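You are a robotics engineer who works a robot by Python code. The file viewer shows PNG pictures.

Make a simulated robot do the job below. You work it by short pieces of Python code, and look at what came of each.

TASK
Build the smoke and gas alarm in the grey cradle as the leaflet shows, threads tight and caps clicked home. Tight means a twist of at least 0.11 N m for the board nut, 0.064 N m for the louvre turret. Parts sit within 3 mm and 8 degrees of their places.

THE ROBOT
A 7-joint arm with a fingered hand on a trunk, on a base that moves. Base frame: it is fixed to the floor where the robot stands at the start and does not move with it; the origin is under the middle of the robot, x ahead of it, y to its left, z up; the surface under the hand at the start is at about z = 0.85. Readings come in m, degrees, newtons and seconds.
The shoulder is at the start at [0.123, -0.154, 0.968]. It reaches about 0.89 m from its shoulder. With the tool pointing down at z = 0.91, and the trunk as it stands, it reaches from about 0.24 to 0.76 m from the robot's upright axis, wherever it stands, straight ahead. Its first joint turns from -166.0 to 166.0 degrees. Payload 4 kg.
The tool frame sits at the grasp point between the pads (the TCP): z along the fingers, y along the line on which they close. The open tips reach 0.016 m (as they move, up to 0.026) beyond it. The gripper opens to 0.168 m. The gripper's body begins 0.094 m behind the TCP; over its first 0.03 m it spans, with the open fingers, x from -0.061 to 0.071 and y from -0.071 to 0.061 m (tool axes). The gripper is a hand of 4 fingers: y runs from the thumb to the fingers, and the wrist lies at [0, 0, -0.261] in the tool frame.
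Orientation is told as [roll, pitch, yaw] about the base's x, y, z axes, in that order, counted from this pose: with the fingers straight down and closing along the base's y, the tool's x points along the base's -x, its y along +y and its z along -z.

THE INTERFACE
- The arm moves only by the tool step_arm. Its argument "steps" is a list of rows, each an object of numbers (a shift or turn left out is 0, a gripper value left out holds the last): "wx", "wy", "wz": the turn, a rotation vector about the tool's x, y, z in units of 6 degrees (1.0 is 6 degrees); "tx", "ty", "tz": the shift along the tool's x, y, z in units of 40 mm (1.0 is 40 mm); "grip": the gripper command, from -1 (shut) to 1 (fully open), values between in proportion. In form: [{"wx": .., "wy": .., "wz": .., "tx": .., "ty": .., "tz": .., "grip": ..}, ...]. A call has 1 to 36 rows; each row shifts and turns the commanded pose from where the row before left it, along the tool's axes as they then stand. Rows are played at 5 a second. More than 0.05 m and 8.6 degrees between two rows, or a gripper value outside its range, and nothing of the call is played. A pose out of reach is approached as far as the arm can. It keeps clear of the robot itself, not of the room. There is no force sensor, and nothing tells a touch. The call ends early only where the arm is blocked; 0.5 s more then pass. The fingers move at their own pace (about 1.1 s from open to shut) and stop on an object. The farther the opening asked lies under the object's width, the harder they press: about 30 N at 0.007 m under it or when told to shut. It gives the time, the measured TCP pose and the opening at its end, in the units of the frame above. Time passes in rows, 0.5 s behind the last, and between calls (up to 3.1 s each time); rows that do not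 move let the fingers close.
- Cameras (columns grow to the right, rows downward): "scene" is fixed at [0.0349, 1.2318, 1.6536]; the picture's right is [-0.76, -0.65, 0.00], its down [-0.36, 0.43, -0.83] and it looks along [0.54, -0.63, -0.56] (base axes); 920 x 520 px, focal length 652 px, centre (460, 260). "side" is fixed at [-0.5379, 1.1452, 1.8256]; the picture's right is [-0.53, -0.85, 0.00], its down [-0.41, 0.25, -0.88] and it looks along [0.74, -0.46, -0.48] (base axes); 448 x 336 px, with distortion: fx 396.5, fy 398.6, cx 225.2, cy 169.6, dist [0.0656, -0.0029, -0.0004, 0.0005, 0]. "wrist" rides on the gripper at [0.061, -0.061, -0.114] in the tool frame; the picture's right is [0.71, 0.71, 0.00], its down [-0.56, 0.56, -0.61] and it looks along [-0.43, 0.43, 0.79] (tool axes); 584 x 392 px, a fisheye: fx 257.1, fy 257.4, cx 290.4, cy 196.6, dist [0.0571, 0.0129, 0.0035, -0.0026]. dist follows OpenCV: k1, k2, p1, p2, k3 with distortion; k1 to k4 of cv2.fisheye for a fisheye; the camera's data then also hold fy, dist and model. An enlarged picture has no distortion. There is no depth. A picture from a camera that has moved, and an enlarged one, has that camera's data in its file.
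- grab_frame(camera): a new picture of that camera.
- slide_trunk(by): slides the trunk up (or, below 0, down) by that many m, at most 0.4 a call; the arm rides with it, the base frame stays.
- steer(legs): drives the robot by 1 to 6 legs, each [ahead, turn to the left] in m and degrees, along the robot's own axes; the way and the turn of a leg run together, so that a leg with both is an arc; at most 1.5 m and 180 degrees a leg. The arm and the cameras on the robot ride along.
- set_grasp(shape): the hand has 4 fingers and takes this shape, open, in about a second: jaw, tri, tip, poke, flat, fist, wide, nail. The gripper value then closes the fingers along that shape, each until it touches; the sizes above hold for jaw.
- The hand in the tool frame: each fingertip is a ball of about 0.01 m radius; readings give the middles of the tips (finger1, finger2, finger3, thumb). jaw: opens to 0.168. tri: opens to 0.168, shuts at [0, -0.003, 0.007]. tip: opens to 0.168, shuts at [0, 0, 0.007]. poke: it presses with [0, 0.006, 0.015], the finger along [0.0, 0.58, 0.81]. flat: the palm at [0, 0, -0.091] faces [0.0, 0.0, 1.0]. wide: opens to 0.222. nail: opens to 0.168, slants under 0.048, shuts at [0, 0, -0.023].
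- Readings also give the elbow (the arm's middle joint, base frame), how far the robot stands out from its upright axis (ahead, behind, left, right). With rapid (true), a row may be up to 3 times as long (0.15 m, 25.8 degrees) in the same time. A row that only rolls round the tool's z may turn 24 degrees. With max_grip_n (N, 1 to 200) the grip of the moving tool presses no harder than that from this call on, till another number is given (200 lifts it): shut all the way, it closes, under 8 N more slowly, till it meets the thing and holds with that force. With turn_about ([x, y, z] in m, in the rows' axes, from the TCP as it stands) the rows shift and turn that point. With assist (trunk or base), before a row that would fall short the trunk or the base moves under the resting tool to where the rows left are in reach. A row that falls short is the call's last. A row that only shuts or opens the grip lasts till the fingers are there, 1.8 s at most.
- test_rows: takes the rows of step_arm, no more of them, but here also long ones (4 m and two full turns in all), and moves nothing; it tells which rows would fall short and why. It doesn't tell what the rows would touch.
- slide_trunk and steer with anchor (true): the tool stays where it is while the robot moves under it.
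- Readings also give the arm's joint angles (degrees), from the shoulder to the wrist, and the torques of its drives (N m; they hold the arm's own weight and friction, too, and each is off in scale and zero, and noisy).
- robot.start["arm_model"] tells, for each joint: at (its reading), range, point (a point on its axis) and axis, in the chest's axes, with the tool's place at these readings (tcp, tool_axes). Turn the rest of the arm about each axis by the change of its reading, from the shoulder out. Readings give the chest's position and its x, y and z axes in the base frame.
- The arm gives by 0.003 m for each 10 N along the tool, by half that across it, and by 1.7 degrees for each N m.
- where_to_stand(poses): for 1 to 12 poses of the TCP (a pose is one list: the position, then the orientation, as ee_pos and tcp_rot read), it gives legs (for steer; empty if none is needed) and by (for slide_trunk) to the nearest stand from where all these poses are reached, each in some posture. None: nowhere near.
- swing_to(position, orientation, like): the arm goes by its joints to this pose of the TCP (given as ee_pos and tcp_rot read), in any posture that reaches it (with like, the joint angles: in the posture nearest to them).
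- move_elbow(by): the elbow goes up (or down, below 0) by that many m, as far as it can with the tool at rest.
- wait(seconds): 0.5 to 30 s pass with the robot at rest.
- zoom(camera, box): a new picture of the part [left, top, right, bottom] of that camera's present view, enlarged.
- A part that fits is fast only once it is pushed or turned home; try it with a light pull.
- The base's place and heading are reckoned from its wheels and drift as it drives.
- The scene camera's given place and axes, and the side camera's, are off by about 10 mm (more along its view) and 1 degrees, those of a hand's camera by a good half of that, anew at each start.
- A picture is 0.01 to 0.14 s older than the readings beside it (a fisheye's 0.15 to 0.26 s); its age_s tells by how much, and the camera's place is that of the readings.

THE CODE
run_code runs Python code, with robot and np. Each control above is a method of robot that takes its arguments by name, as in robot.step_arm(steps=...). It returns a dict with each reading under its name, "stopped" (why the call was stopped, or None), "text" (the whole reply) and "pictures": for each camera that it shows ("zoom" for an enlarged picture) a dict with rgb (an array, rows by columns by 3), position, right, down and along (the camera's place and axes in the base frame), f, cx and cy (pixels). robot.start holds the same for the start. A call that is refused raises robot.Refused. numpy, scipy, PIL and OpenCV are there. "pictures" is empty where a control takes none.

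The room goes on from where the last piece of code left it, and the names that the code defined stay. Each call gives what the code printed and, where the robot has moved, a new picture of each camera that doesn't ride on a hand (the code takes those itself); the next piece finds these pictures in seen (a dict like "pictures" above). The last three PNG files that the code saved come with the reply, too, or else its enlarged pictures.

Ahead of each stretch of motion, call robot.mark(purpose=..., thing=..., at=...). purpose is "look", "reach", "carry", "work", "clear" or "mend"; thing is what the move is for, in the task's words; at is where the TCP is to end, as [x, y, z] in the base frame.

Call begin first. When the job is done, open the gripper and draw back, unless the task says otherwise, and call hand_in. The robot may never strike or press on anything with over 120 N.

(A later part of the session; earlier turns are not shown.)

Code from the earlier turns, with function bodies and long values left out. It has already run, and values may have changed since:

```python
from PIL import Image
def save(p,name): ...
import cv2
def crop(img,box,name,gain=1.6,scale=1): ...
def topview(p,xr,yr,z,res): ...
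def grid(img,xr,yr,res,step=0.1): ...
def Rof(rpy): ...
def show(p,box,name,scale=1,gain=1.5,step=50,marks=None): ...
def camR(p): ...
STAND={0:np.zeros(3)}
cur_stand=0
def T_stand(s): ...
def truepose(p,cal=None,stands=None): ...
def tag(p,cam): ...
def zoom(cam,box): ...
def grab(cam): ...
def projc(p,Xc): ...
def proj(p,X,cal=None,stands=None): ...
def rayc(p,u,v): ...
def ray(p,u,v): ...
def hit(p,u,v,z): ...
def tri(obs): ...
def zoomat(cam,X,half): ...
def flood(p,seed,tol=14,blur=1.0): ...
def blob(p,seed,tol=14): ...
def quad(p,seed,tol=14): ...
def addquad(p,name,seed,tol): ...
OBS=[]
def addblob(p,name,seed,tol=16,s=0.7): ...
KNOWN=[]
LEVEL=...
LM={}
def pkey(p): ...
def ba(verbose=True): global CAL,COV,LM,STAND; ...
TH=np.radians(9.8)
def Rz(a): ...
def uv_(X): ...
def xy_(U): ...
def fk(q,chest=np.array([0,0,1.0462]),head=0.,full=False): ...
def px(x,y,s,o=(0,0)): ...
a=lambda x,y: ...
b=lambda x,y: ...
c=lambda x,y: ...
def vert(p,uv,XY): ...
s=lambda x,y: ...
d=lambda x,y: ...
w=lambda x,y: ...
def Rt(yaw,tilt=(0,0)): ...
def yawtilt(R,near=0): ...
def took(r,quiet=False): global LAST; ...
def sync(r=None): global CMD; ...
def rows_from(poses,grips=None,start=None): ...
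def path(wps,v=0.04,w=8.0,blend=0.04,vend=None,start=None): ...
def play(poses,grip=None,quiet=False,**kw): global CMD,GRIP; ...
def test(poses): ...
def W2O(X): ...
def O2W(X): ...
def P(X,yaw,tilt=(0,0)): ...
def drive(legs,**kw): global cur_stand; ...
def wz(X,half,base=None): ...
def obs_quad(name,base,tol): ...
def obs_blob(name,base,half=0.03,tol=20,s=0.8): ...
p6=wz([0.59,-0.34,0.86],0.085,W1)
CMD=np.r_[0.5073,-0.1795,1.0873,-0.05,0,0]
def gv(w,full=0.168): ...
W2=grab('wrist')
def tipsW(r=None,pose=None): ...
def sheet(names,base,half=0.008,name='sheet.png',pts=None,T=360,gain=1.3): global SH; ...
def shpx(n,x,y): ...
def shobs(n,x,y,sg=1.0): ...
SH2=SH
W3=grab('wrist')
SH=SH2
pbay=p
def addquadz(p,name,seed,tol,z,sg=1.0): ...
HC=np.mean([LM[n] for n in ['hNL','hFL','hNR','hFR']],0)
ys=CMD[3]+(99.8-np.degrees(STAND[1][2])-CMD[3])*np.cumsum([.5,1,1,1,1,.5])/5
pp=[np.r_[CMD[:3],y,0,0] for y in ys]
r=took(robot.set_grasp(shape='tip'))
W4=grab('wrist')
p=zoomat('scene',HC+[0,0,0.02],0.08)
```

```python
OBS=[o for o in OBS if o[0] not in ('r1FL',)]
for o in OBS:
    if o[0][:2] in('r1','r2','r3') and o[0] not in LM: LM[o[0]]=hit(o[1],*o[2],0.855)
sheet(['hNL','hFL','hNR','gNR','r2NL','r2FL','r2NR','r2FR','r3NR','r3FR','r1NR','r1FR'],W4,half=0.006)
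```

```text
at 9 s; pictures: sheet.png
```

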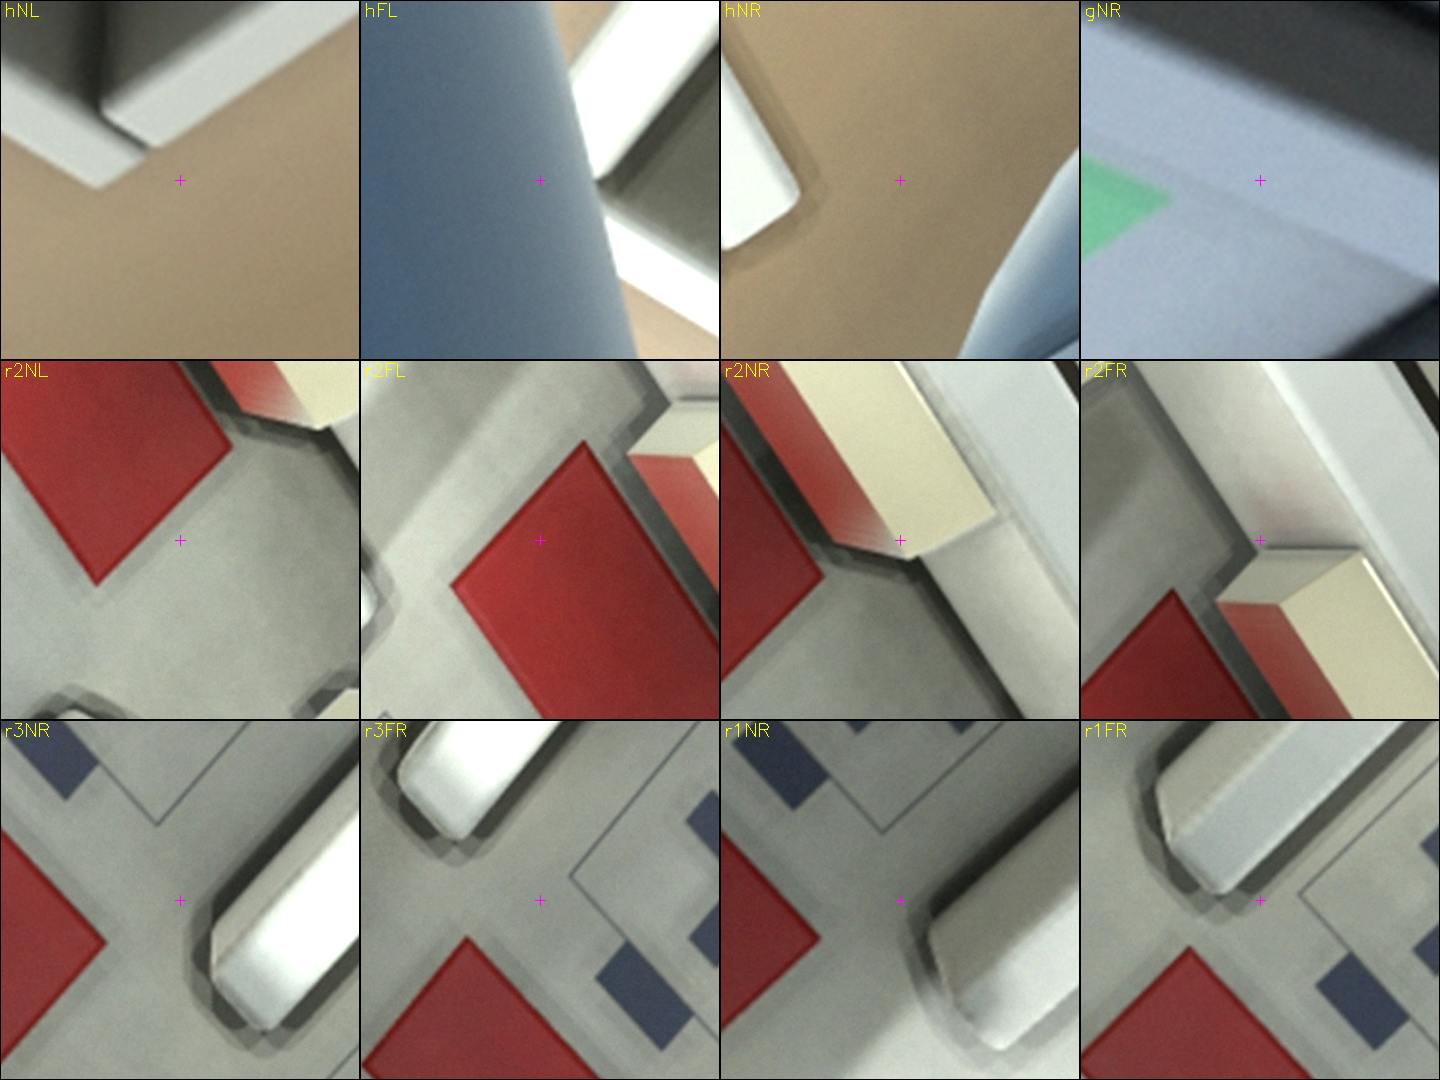

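```python
for n,xy in dict(hNL=(97,190),hNR=(804,197),gNR=(1175,200),r2NL=(96,586),r2FL=(450,585),r2NR=(825,577),r2FR=(1172,587),r3NR=(107,942),r3FR=(466,936),r1NR=(821,938),r1FR=(1189,946)).items(): shobs(n,*xy,sg=1.2)
LEVEL.append(['r2NL','r2FL','r2NR','r2FR','r3NR','r3FR','r1NR','r1FR'])
KNOWN=[(a_,b_,c_,d_,e_*2) for a_,b_,c_,d_,e_ in KNOWN]
ba()
for n in ['hNL','hFL','hNR','hFR','r2NL','r2FL','r2NR','r2FR','r3NR','r3FR','r1NR','r1FR','gFL','gNR','N1']: print(n,uv_(LM[n]).round(4))
HC=np.mean([LM[n] for n in ['hNL','hFL','hNR','hFR']],0); print(HC)
def topv(p,C,hu,hv,z,res=0.00015,gain=1.3,step=0.01,ang=None):
    # bench-aligned top view: u up, v left
    us=np.arange(C[0]+hu,C[0]-hu,-res); vs=np.arange(C[1]+hv,C[1]-hv,-res); V,U=np.meshgrid(vs,us)
    X=np.stack([U,V,np.full_like(U,z)],-1)@Rz(TH).T; q=proj(p,X).astype(np.float32)
    im=cv2.remap(p['rgb'],q[...,0],q[...,1],cv2.INTER_CUBIC); im=np.clip(im.astype(float)*gain,0,255).astype(np.uint8).copy()
    for x in np.arange(np.ceil(us[-1]/step)*step,us[0],step):
        j=int(round((us[0]-x)/res)); cv2.line(im,(0,j),(10,j),(0,255,255),1); cv2.putText(im,f'{x*1000:.0f}',(12,j+4),0,.4,(255,255,0),1)
    for y in np.arange(np.ceil(vs[-1]/step)*step,vs[0],step):
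        j=int(round((vs[0]-y)/res)); cv2.line(im,(j,0),(j,10),(0,255,255),1); cv2.putText(im,f'{y*1000:.0f}',(j-14,22),0,.4,(255,255,0),1)
    global TV; TV=(us[0],vs[0],res,z,p)
    return im
def tv(x,y): return np.array([TV[0]-y*TV[2],TV[1]-x*TV[2],TV[3]])
pH4=wz(HC,0.11,W4); pH4b=wz(xy_([0.55,-0.555,0.856]),0.05,W4)
Image.fromarray(topv(pH4,uv_(HC),0.068,0.098,0.8545,res=0.000125)).save('a.png')
show(pH4b,[0,0,584,584],'b.png',scale=2,gain=1.3)
```

```text
scene [ 7.8  0.4 -6.1] [-0.39 -0.52  0.33] +- [4.1 2.4 4.6] [0.09 0.14 0.13]
side [-1.3 -0.3 -0.7] [0.17 0.3  0.21] +- [4.5 2.9 5.4] [0.1  0.14 0.12]
wrist [-0.3  6.6  4.9] [ 0.23 -0.05  0.03] +- [0.7 1.  1. ] [0.09 0.12 0.13]
stand 1 [-0.7  0.9] 0.01
rms 0.41 bad []
known [-0.7 -0.1  0.2 -0.3  0.5 -0.1 -0.1  0.2 -0.5 -0.1  0.5 -0.   0.2  0.1]
pose noise [[-0.09, 0.47, -0.55, 0.0, -0.03, -0.01], [-0.22, -0.19, 0.52, 0.01, -0.02, -0.05], [0.03, -0.17, 0.27, -0.04, 0.03, 0.13], [0.2, 0.05, -0.18, 0.02, 0.01, -0.04], [0.07, 0.02, 0.0, 0.01, 0.0, 0.01]]
hNL [ 0.4666 -0.4103  0.8651]
hFL [ 0.5858 -0.4098  0.8652]
hNR [ 0.467  -0.5893  0.8651]
hFR [ 0.5863 -0.589   0.8651]
r2NL [ 0.545  -0.5717  0.856 ]
r2FL [ 0.5559 -0.5717  0.8559]
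r2NR [ 0.5451 -0.5771  0.856 ]
r2FR [ 0.556  -0.5772  0.856 ]
r3NR [ 0.5628 -0.531   0.856 ]
r3FR [ 0.5737 -0.5309  0.856 ]
r1NR [ 0.5271 -0.5311  0.856 ]
r1FR [ 0.5381 -0.531   0.8561]
gFL [ 0.5584 -0.2125  0.8596]
gNR [ 0.4572 -0.303   0.8597]
N1 [ 0.6336 -0.4367  0.8636]
[ 0.60378691 -0.40269211  0.8651446 ]
at 9 s; pictures: a.png, b.png
```

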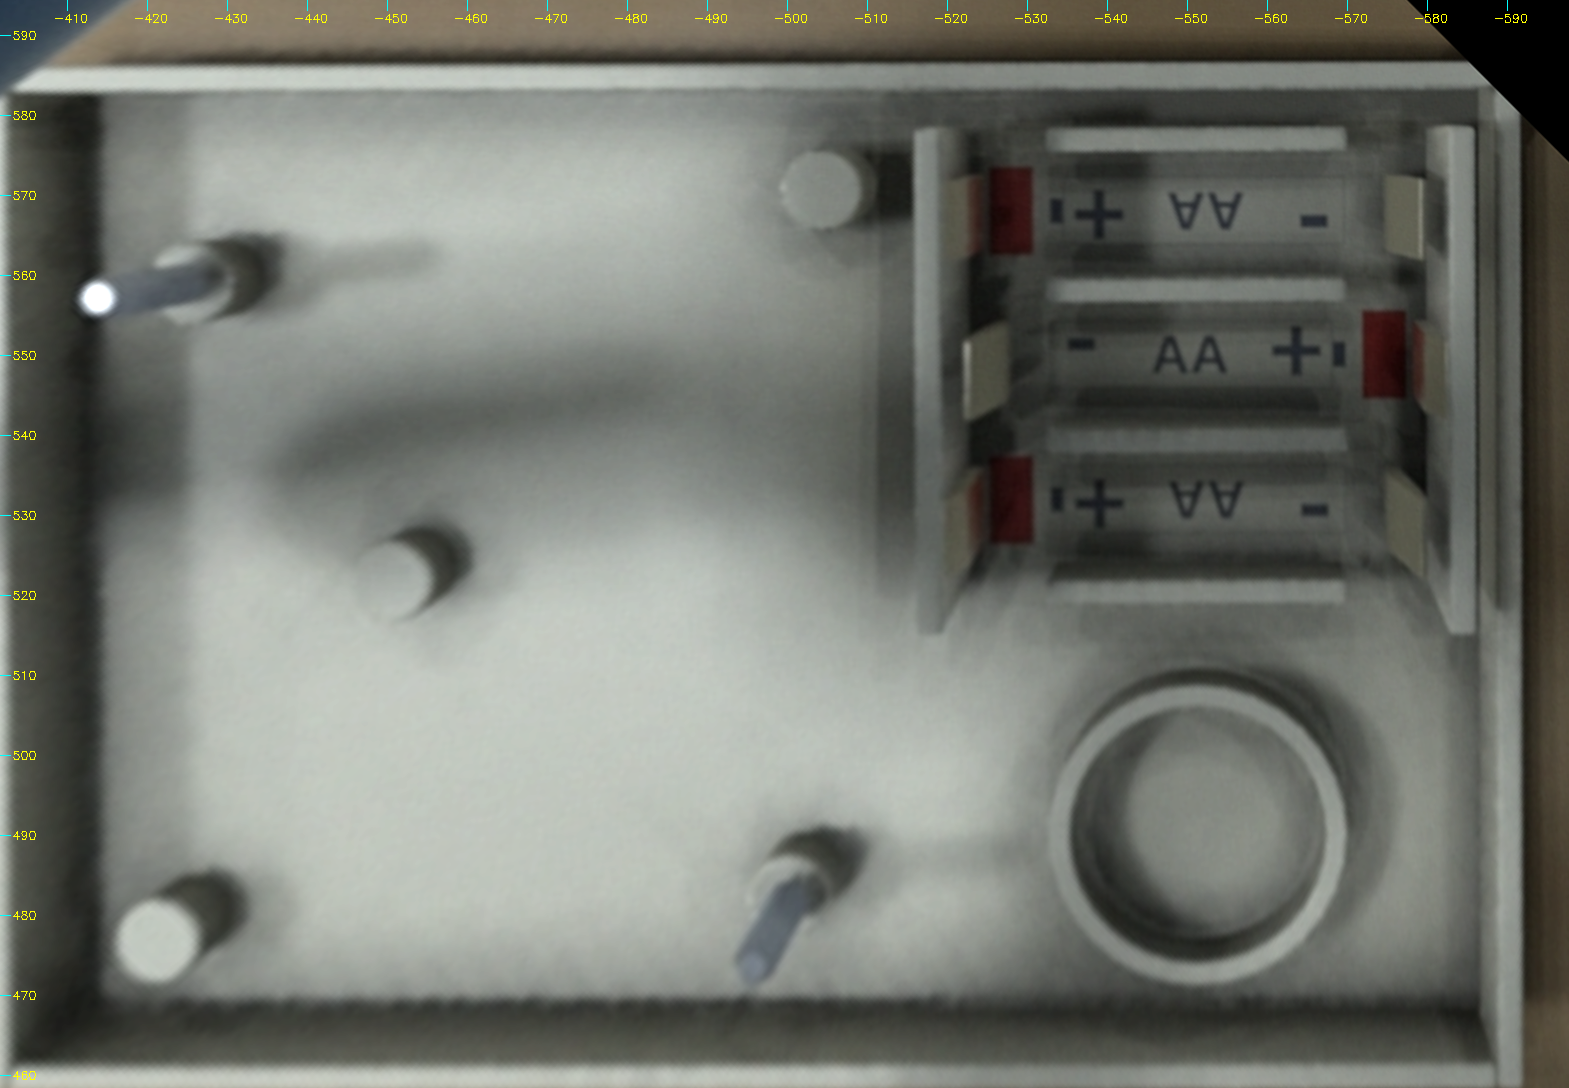

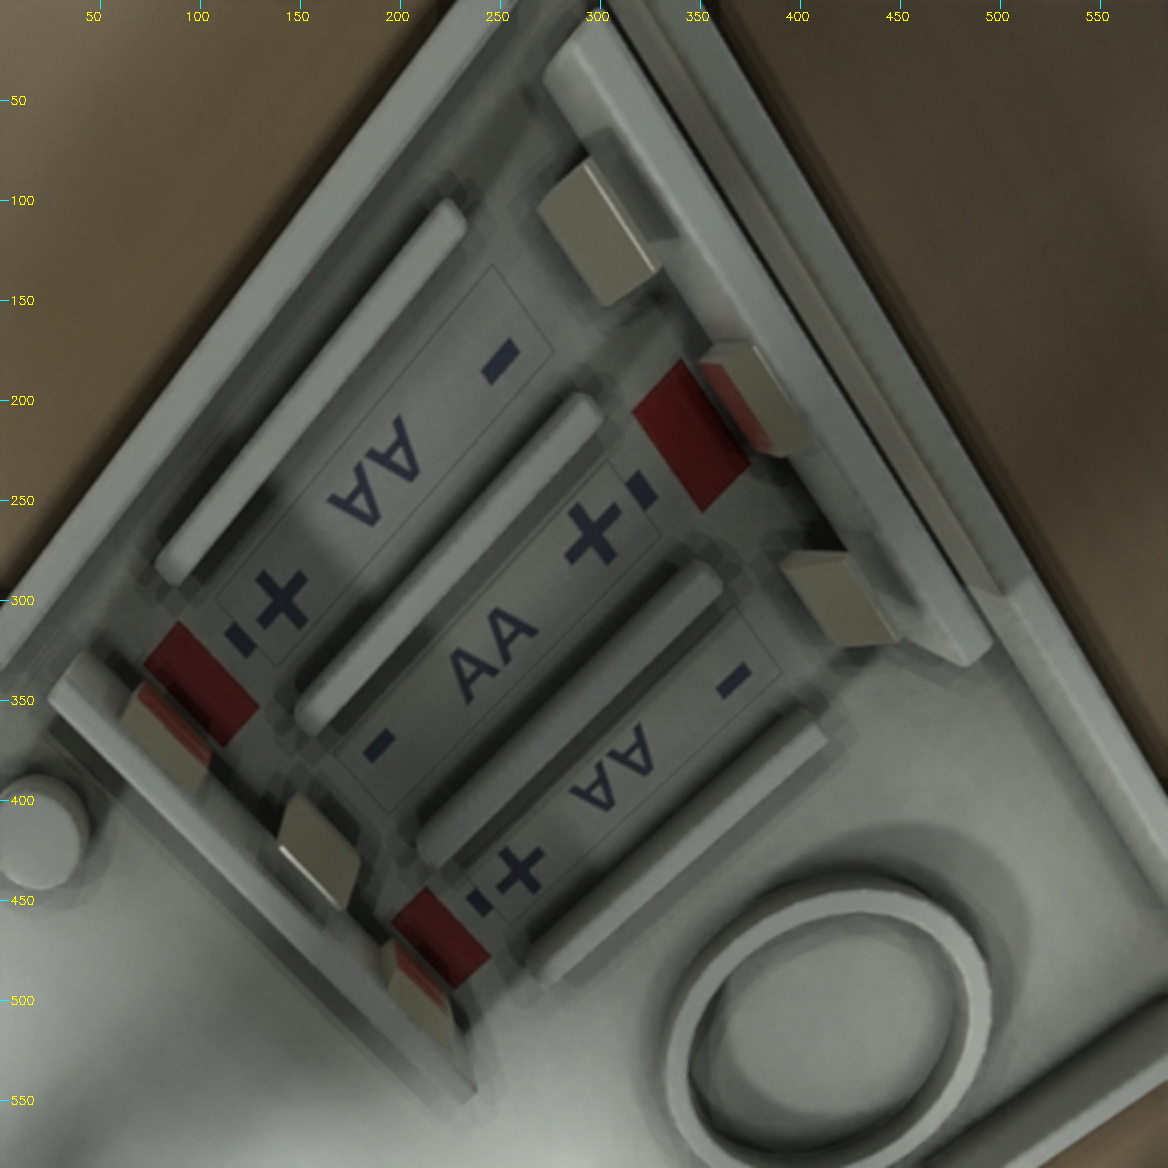

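```python
ZT=0.8521
robot.mark(purpose='reach',thing='alarm base housing',at=[HC[0],HC[1],0.871])
r=play(path([P([HC[0]+0.0005,HC[1]+0.0005,0.8712],99.95)],v=0.012),grip=gv(0.14)); print(r['fingertips'])
p=zoomat('scene',HC+[0,0,0.02],0.08); show(p,[150,100,800,480],'a.png',scale=2.5,marks=proj(p,tipsW()))
```

```text
t 9.8 stopped None ee [0.6036, -0.4024, 0.8704] [0.1, -0.2, 99.8] w 0.1409 
 q [87.1, -50.2, 71.4, 18.7, -75.6, 90.0, -151.2] tau [0.39, -0.04, -18.35, -5.14, -0.03, -0.1, -0.07] chest [0.1028, 0.0006, 1.0465]
 meas-cmd mm [-1.3  0.8 -0.8] deg [-0.14  0.18  0.13]
[[0.1243, 0.0002, -0.0114], [-0.0004, 0.081, 0.006], [-0.1246, -0.0002, -0.0128], [0.0004, -0.0806, 0.0067]]
at 10 s; pictures: scene, side, a.png
```

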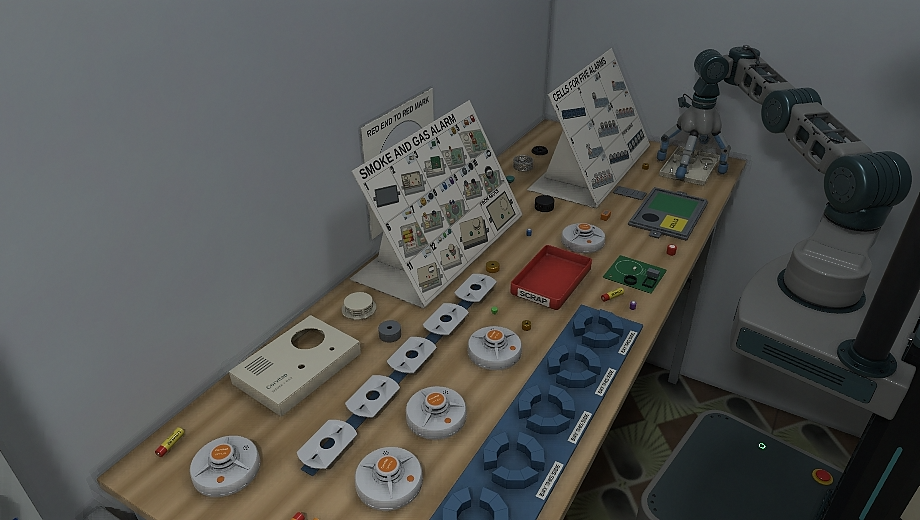

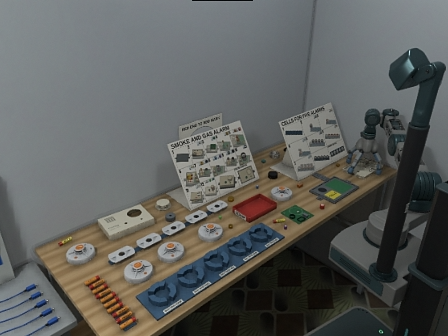

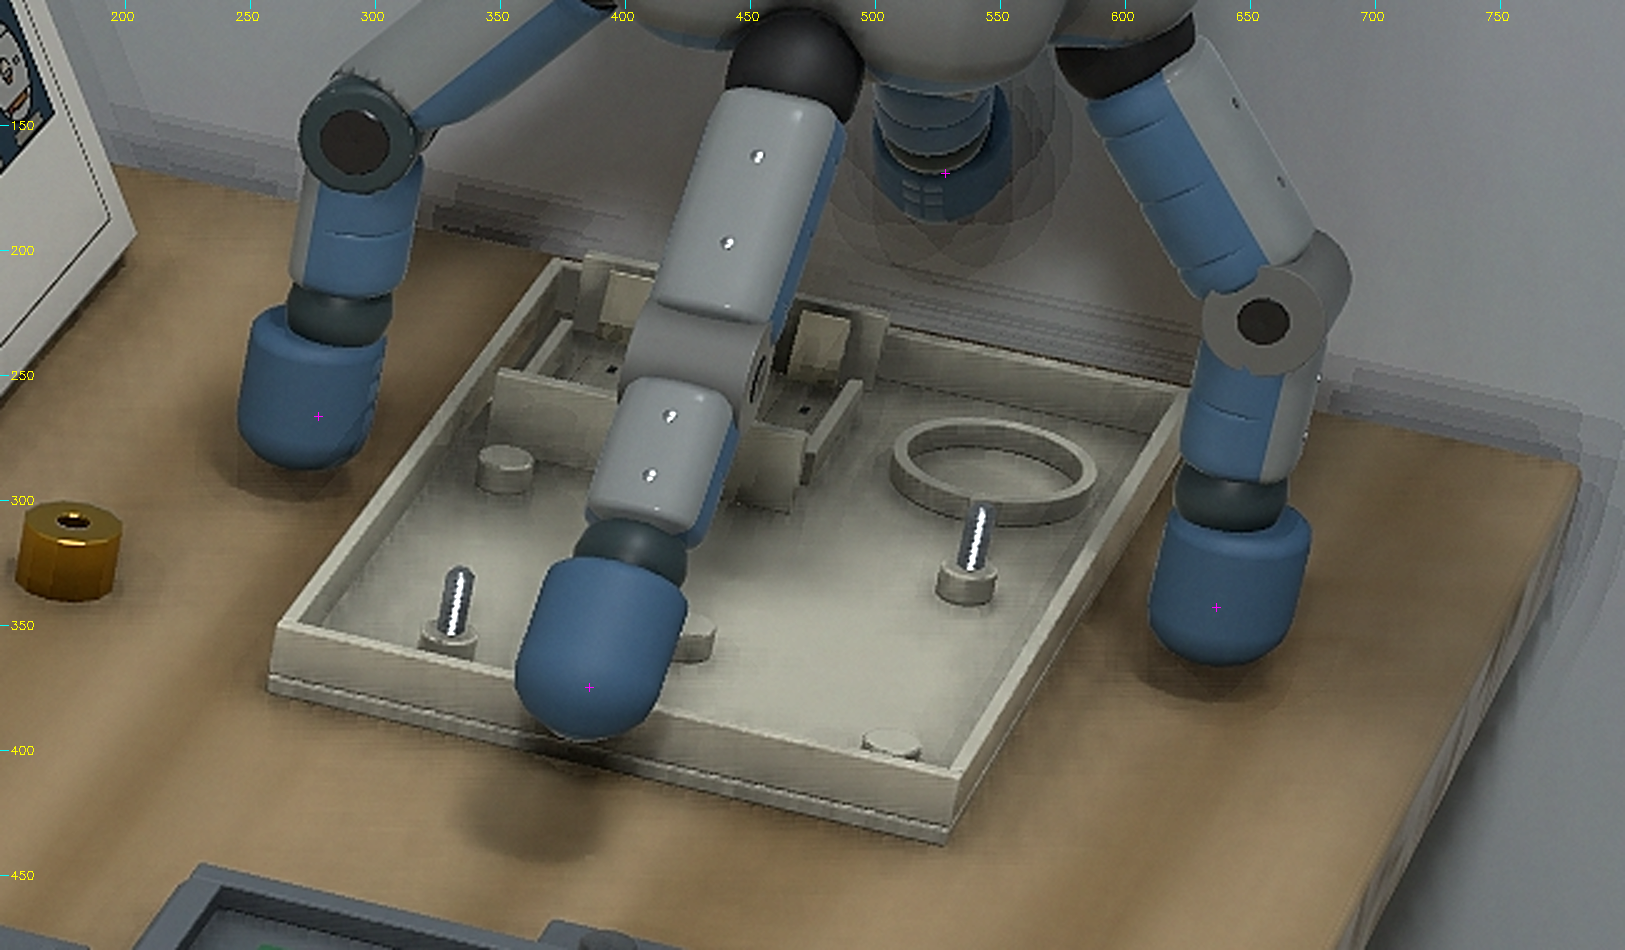

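```python
def rel(d,yaw=0): 
    Q=CMD.copy(); Q[:3]+=Rz(-STAND[cur_stand][2])@np.asarray(d,float); Q[3]+=yaw; return Q
def relb(d,yaw=0): return rel(xy_(d),yaw)
r=play([rel([0,0,-0.001])]*2,grip=[gv(0.128),-1],max_grip_n=15); print(r['fingertips'])
W5=grab('wrist'); show(W5,[0,0,584,392],'w.png',scale=2,gain=1.1,marks=proj(W5,np.array(list(LM.values()))))
p=zoomat('scene',HC+[0,0,0.02],0.08); show(p,[150,100,800,480],'a.png',scale=2.5,marks=proj(p,tipsW()))
```

```text
t 11.6 stopped None ee [0.6038, -0.403, 0.8698] [0.2, -0.2, 99.8] w 0.1134 
 q [87.1, -50.2, 71.7, 18.5, -75.6, 90.1, -151.2] tau [0.29, -0.34, -18.23, -5.43, -0.06, -0.07, -0.03] chest [0.1028, 0.0005, 1.0465]
 meas-cmd mm [-1.1  0.2 -0.4] deg [-0.14  0.16  0.23]
[[0.1118, 0.0003, -0.0032], [-0.0002, 0.0682, 0.0072], [-0.1119, -0.0004, -0.0029], [-0.0002, -0.0654, 0.0061]]
at 12 s; pictures: scene, side, w.png, a.png
```

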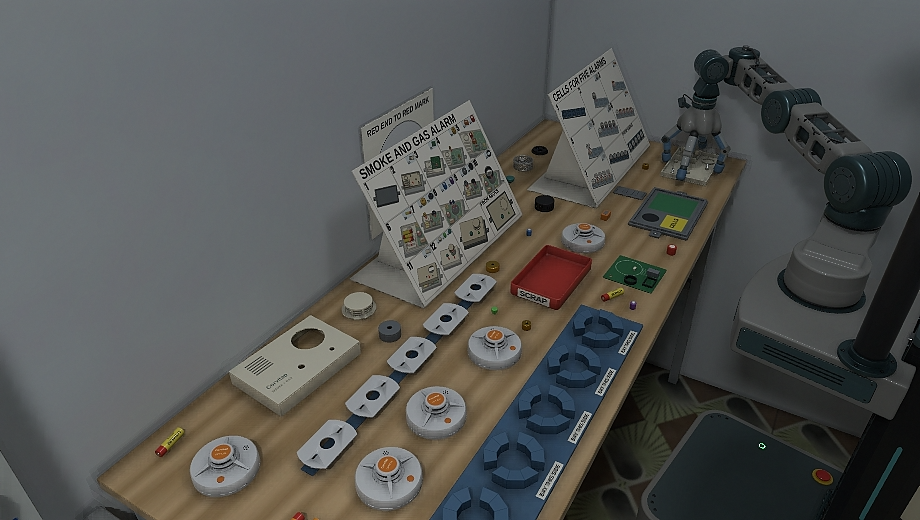

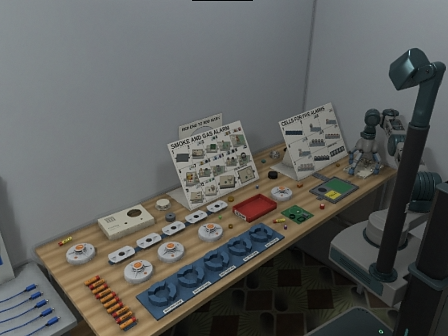

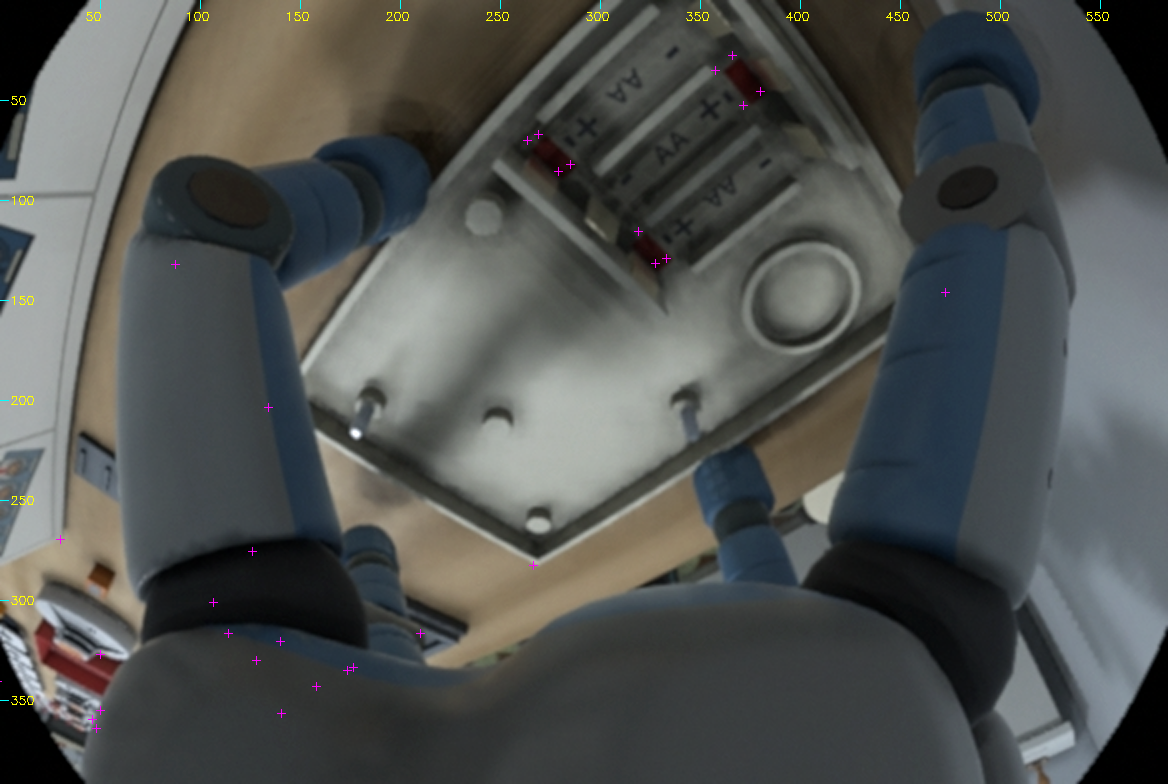

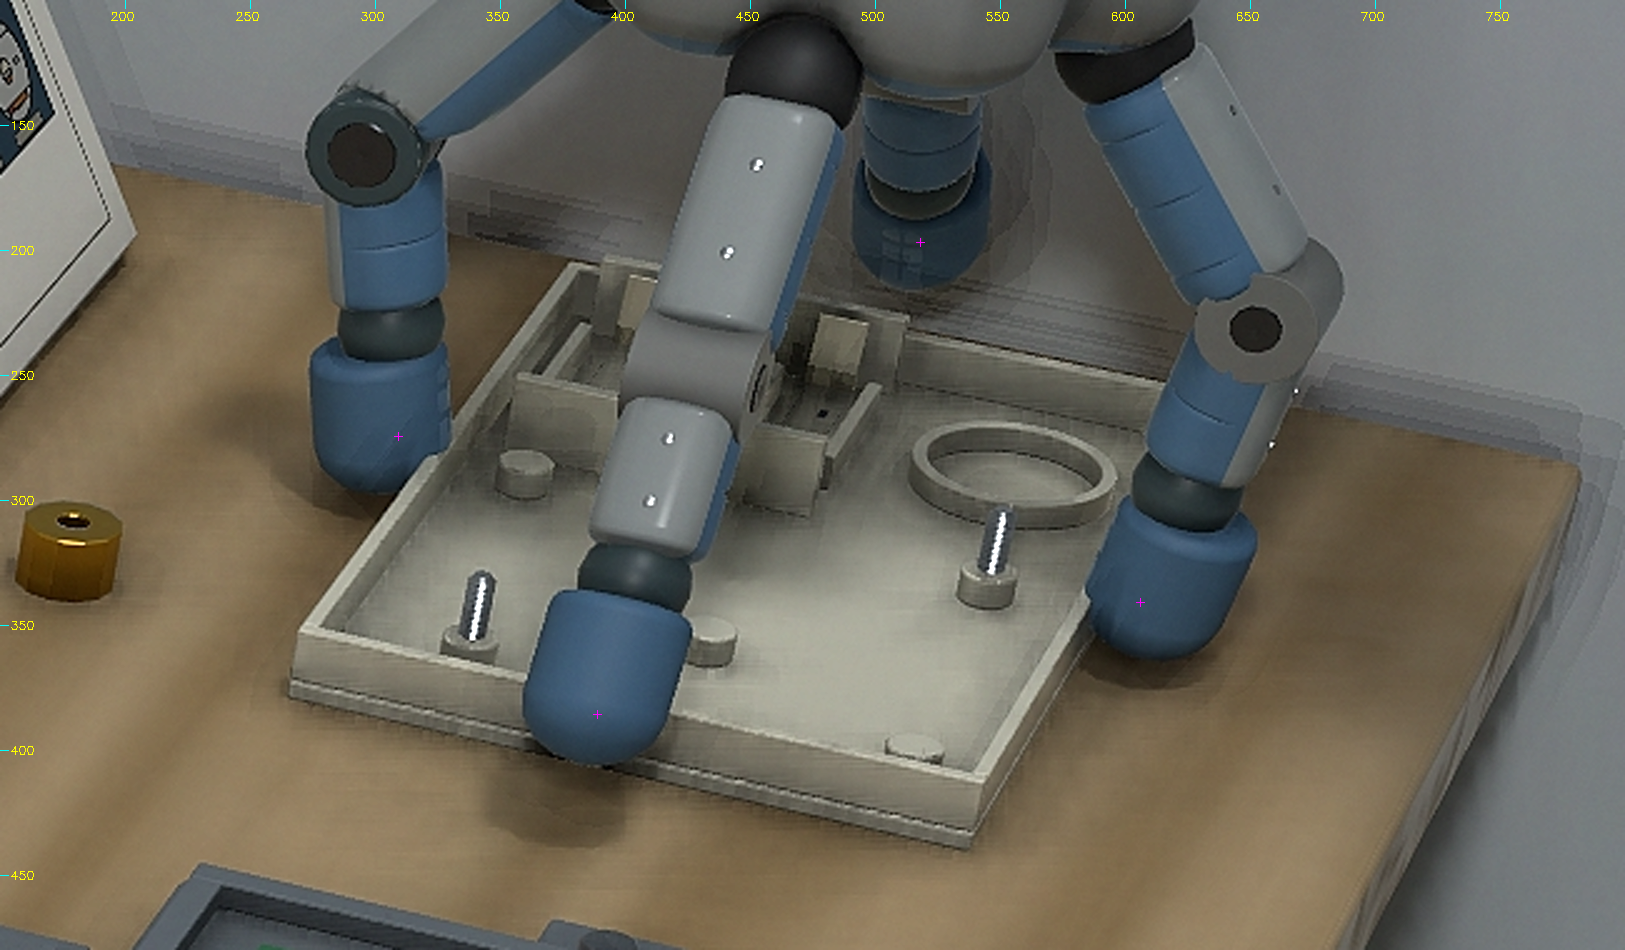

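```python
T_=tipsW()
pA=wz(T_[3],0.025,W5); pB=wz(T_[1],0.025,W5)
a1=show(pA,[0,0,584,584],None,scale=1.3,gain=1.3,marks=proj(pA,T_)); a2=show(pB,[0,0,584,584],None,scale=1.3,gain=1.3,marks=proj(pB,T_))
Image.fromarray(np.hstack([a1,a2])).save('a.png')
p=zoomat('side',HC+[0,0,0.02],0.08); show(p,[50,50,400,300],'b.png',scale=4,marks=proj(p,tipsW()))
sheet(['hNL','r2NL','r2FL','r3NR','r3FR','r1NR','r1FR','gNR'],W5,half=0.008)
```

```text
at 12 s; pictures: a.png, b.png, sheet.png
```

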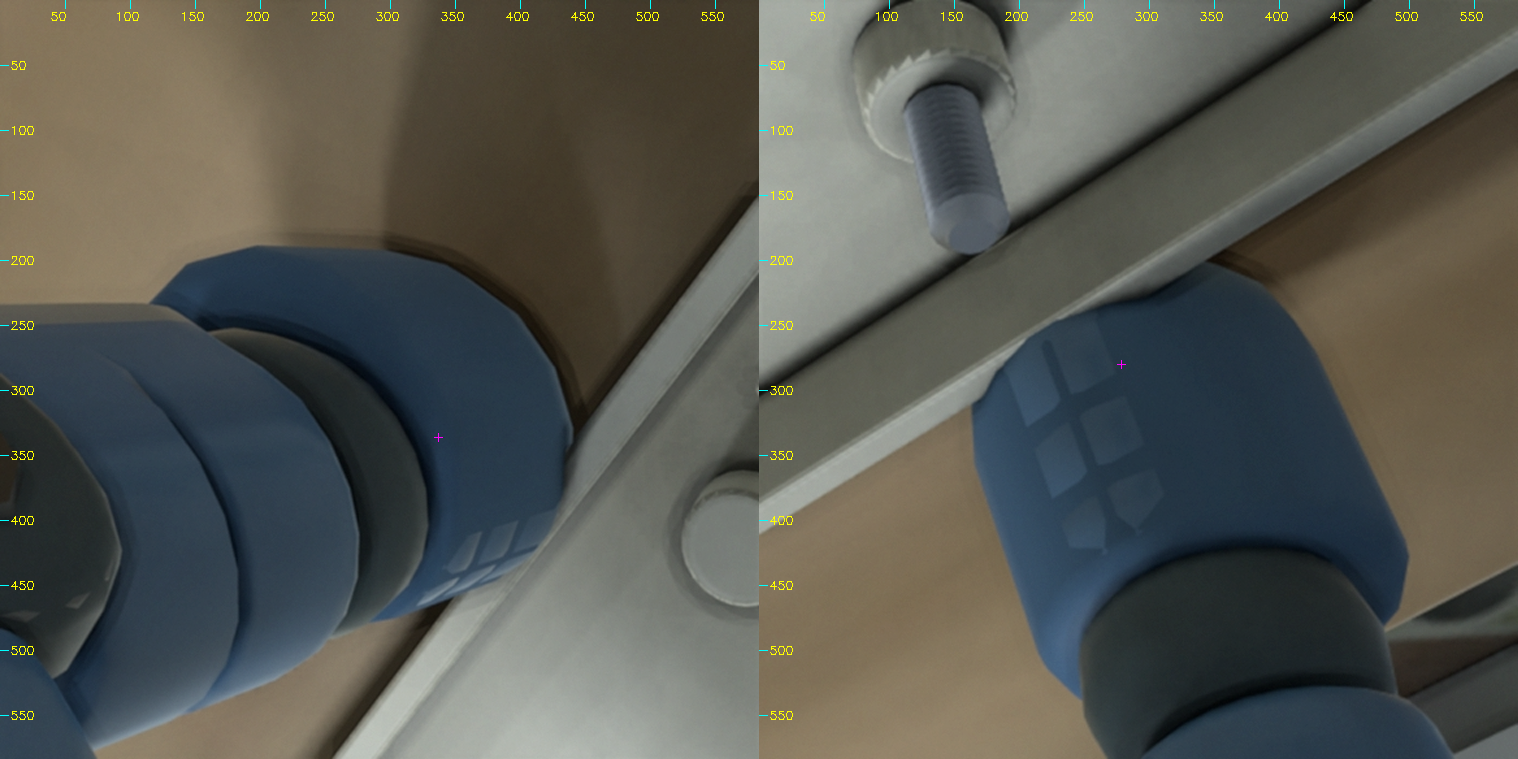

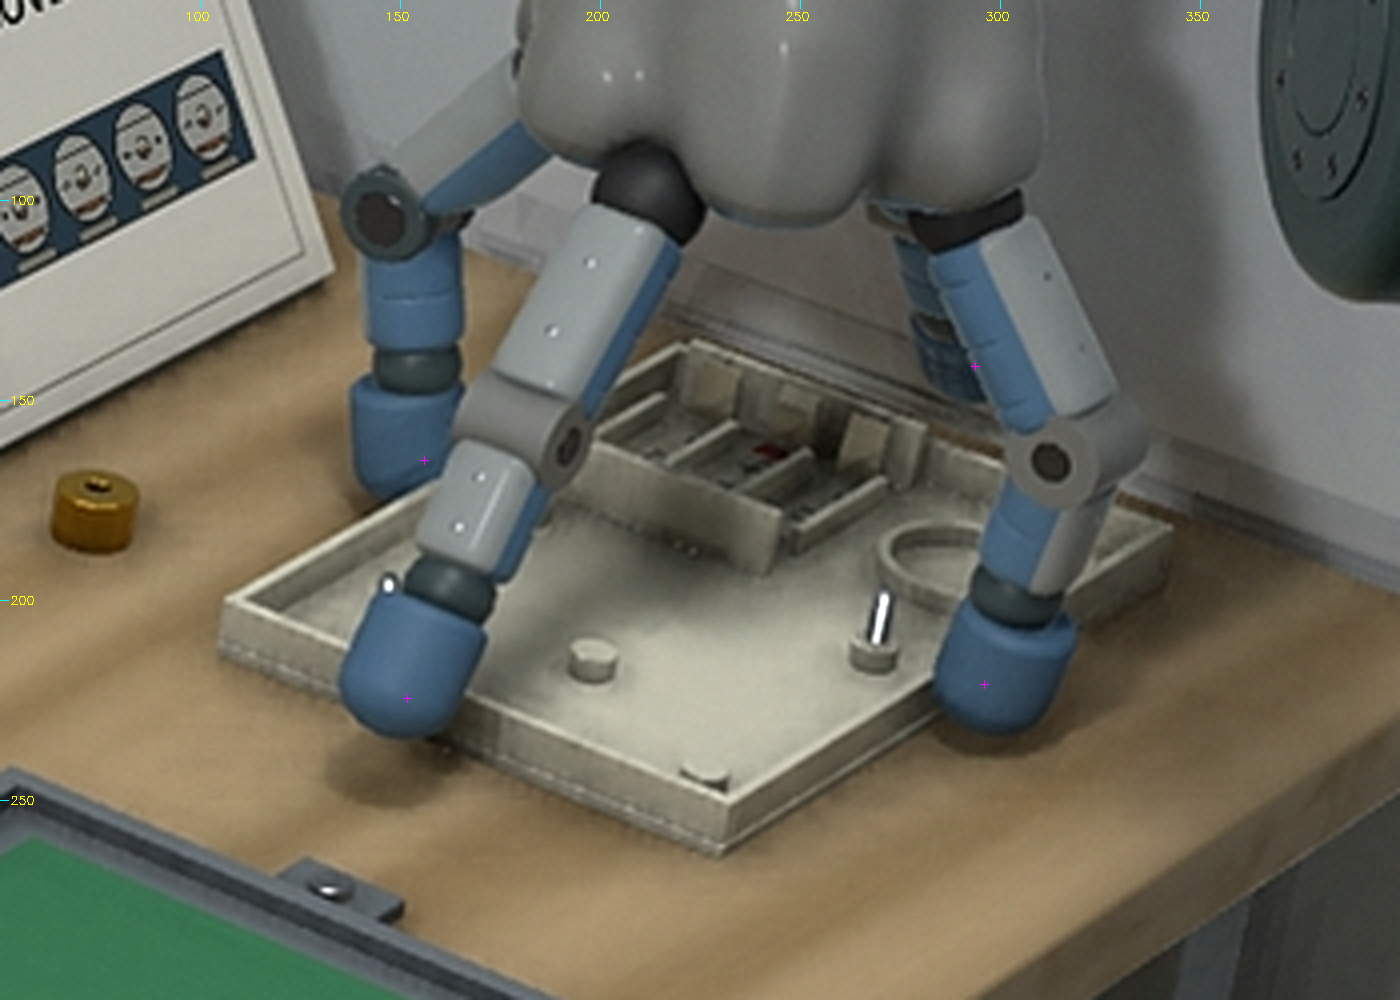

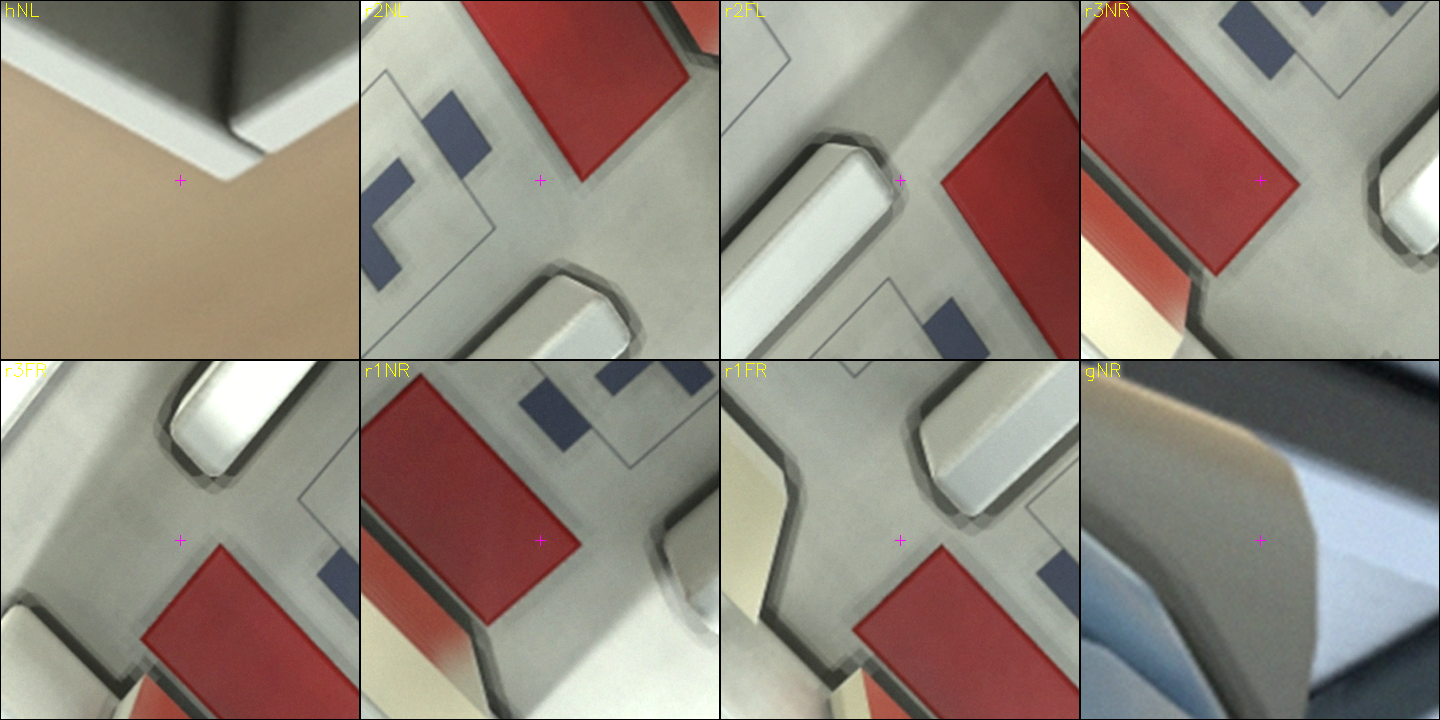

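```python
CC=xy_([0.5075,-0.222,0])
robot.mark(purpose='carry',thing='alarm base housing',at=[CC[0],CC[1],0.895])
pp=path([rel([0,0,0.05],-5),P([CC[0]+0.002,CC[1],0.93],-76),P([CC[0]+0.002,CC[1],0.897],-80.2)],blend=0.03,w=8.3)
print(len(pp)); test(pp)
r=play(pp); print(r['fingertips'])
W6=grab('wrist'); show(W6,[0,0,584,392],'w.png',scale=2,gain=1.1,marks=proj(W6,np.array(list(LM.values()))))
p=zoomat('scene',CC+[0,0,0.87],0.08); show(p,[0,0,920,520],'a.png',scale=2,marks=proj(p,tipsW()))
```

```text
25
would fall short: row 18, 23 (row 18: the arm would meet the robot's body; short by 0.012 m and 8.0 degrees; another posture of the arm reaches the last pose; with assist the robot looks for a place from which the rows are in reach)
fingertips at the last pose, as now bent (base frame): [[0.521, -0.024, 0.9], [0.607, -0.122, 0.89], [0.559, -0.243, 0.901], [0.476, -0.144, 0.891]]
t 15.8 stopped None ee [0.5594, -0.2121, 0.9281] [0.1, -0.2, -25.5] w 0.1134 
 q [131.4, -116.1, 59.4, 30.5, -41.1, 89.9, -38.8] tau [-0.2, 0.19, -18.59, -5.77, -0.13, -0.08, -0.01] chest [0.1031, 0.0002, 1.0498]
 meas-cmd mm [ 18.8 -78.7  31.1] deg [54.71  0.   -0.22]
[[0.1001, -0.0005, 0.0035], [-0.0002, 0.0682, 0.0072], [-0.0977, -0.0002, 0.0052], [-0.0002, -0.0654, 0.0061]]
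at 16 s; pictures: scene, side, w.png, a.png
```

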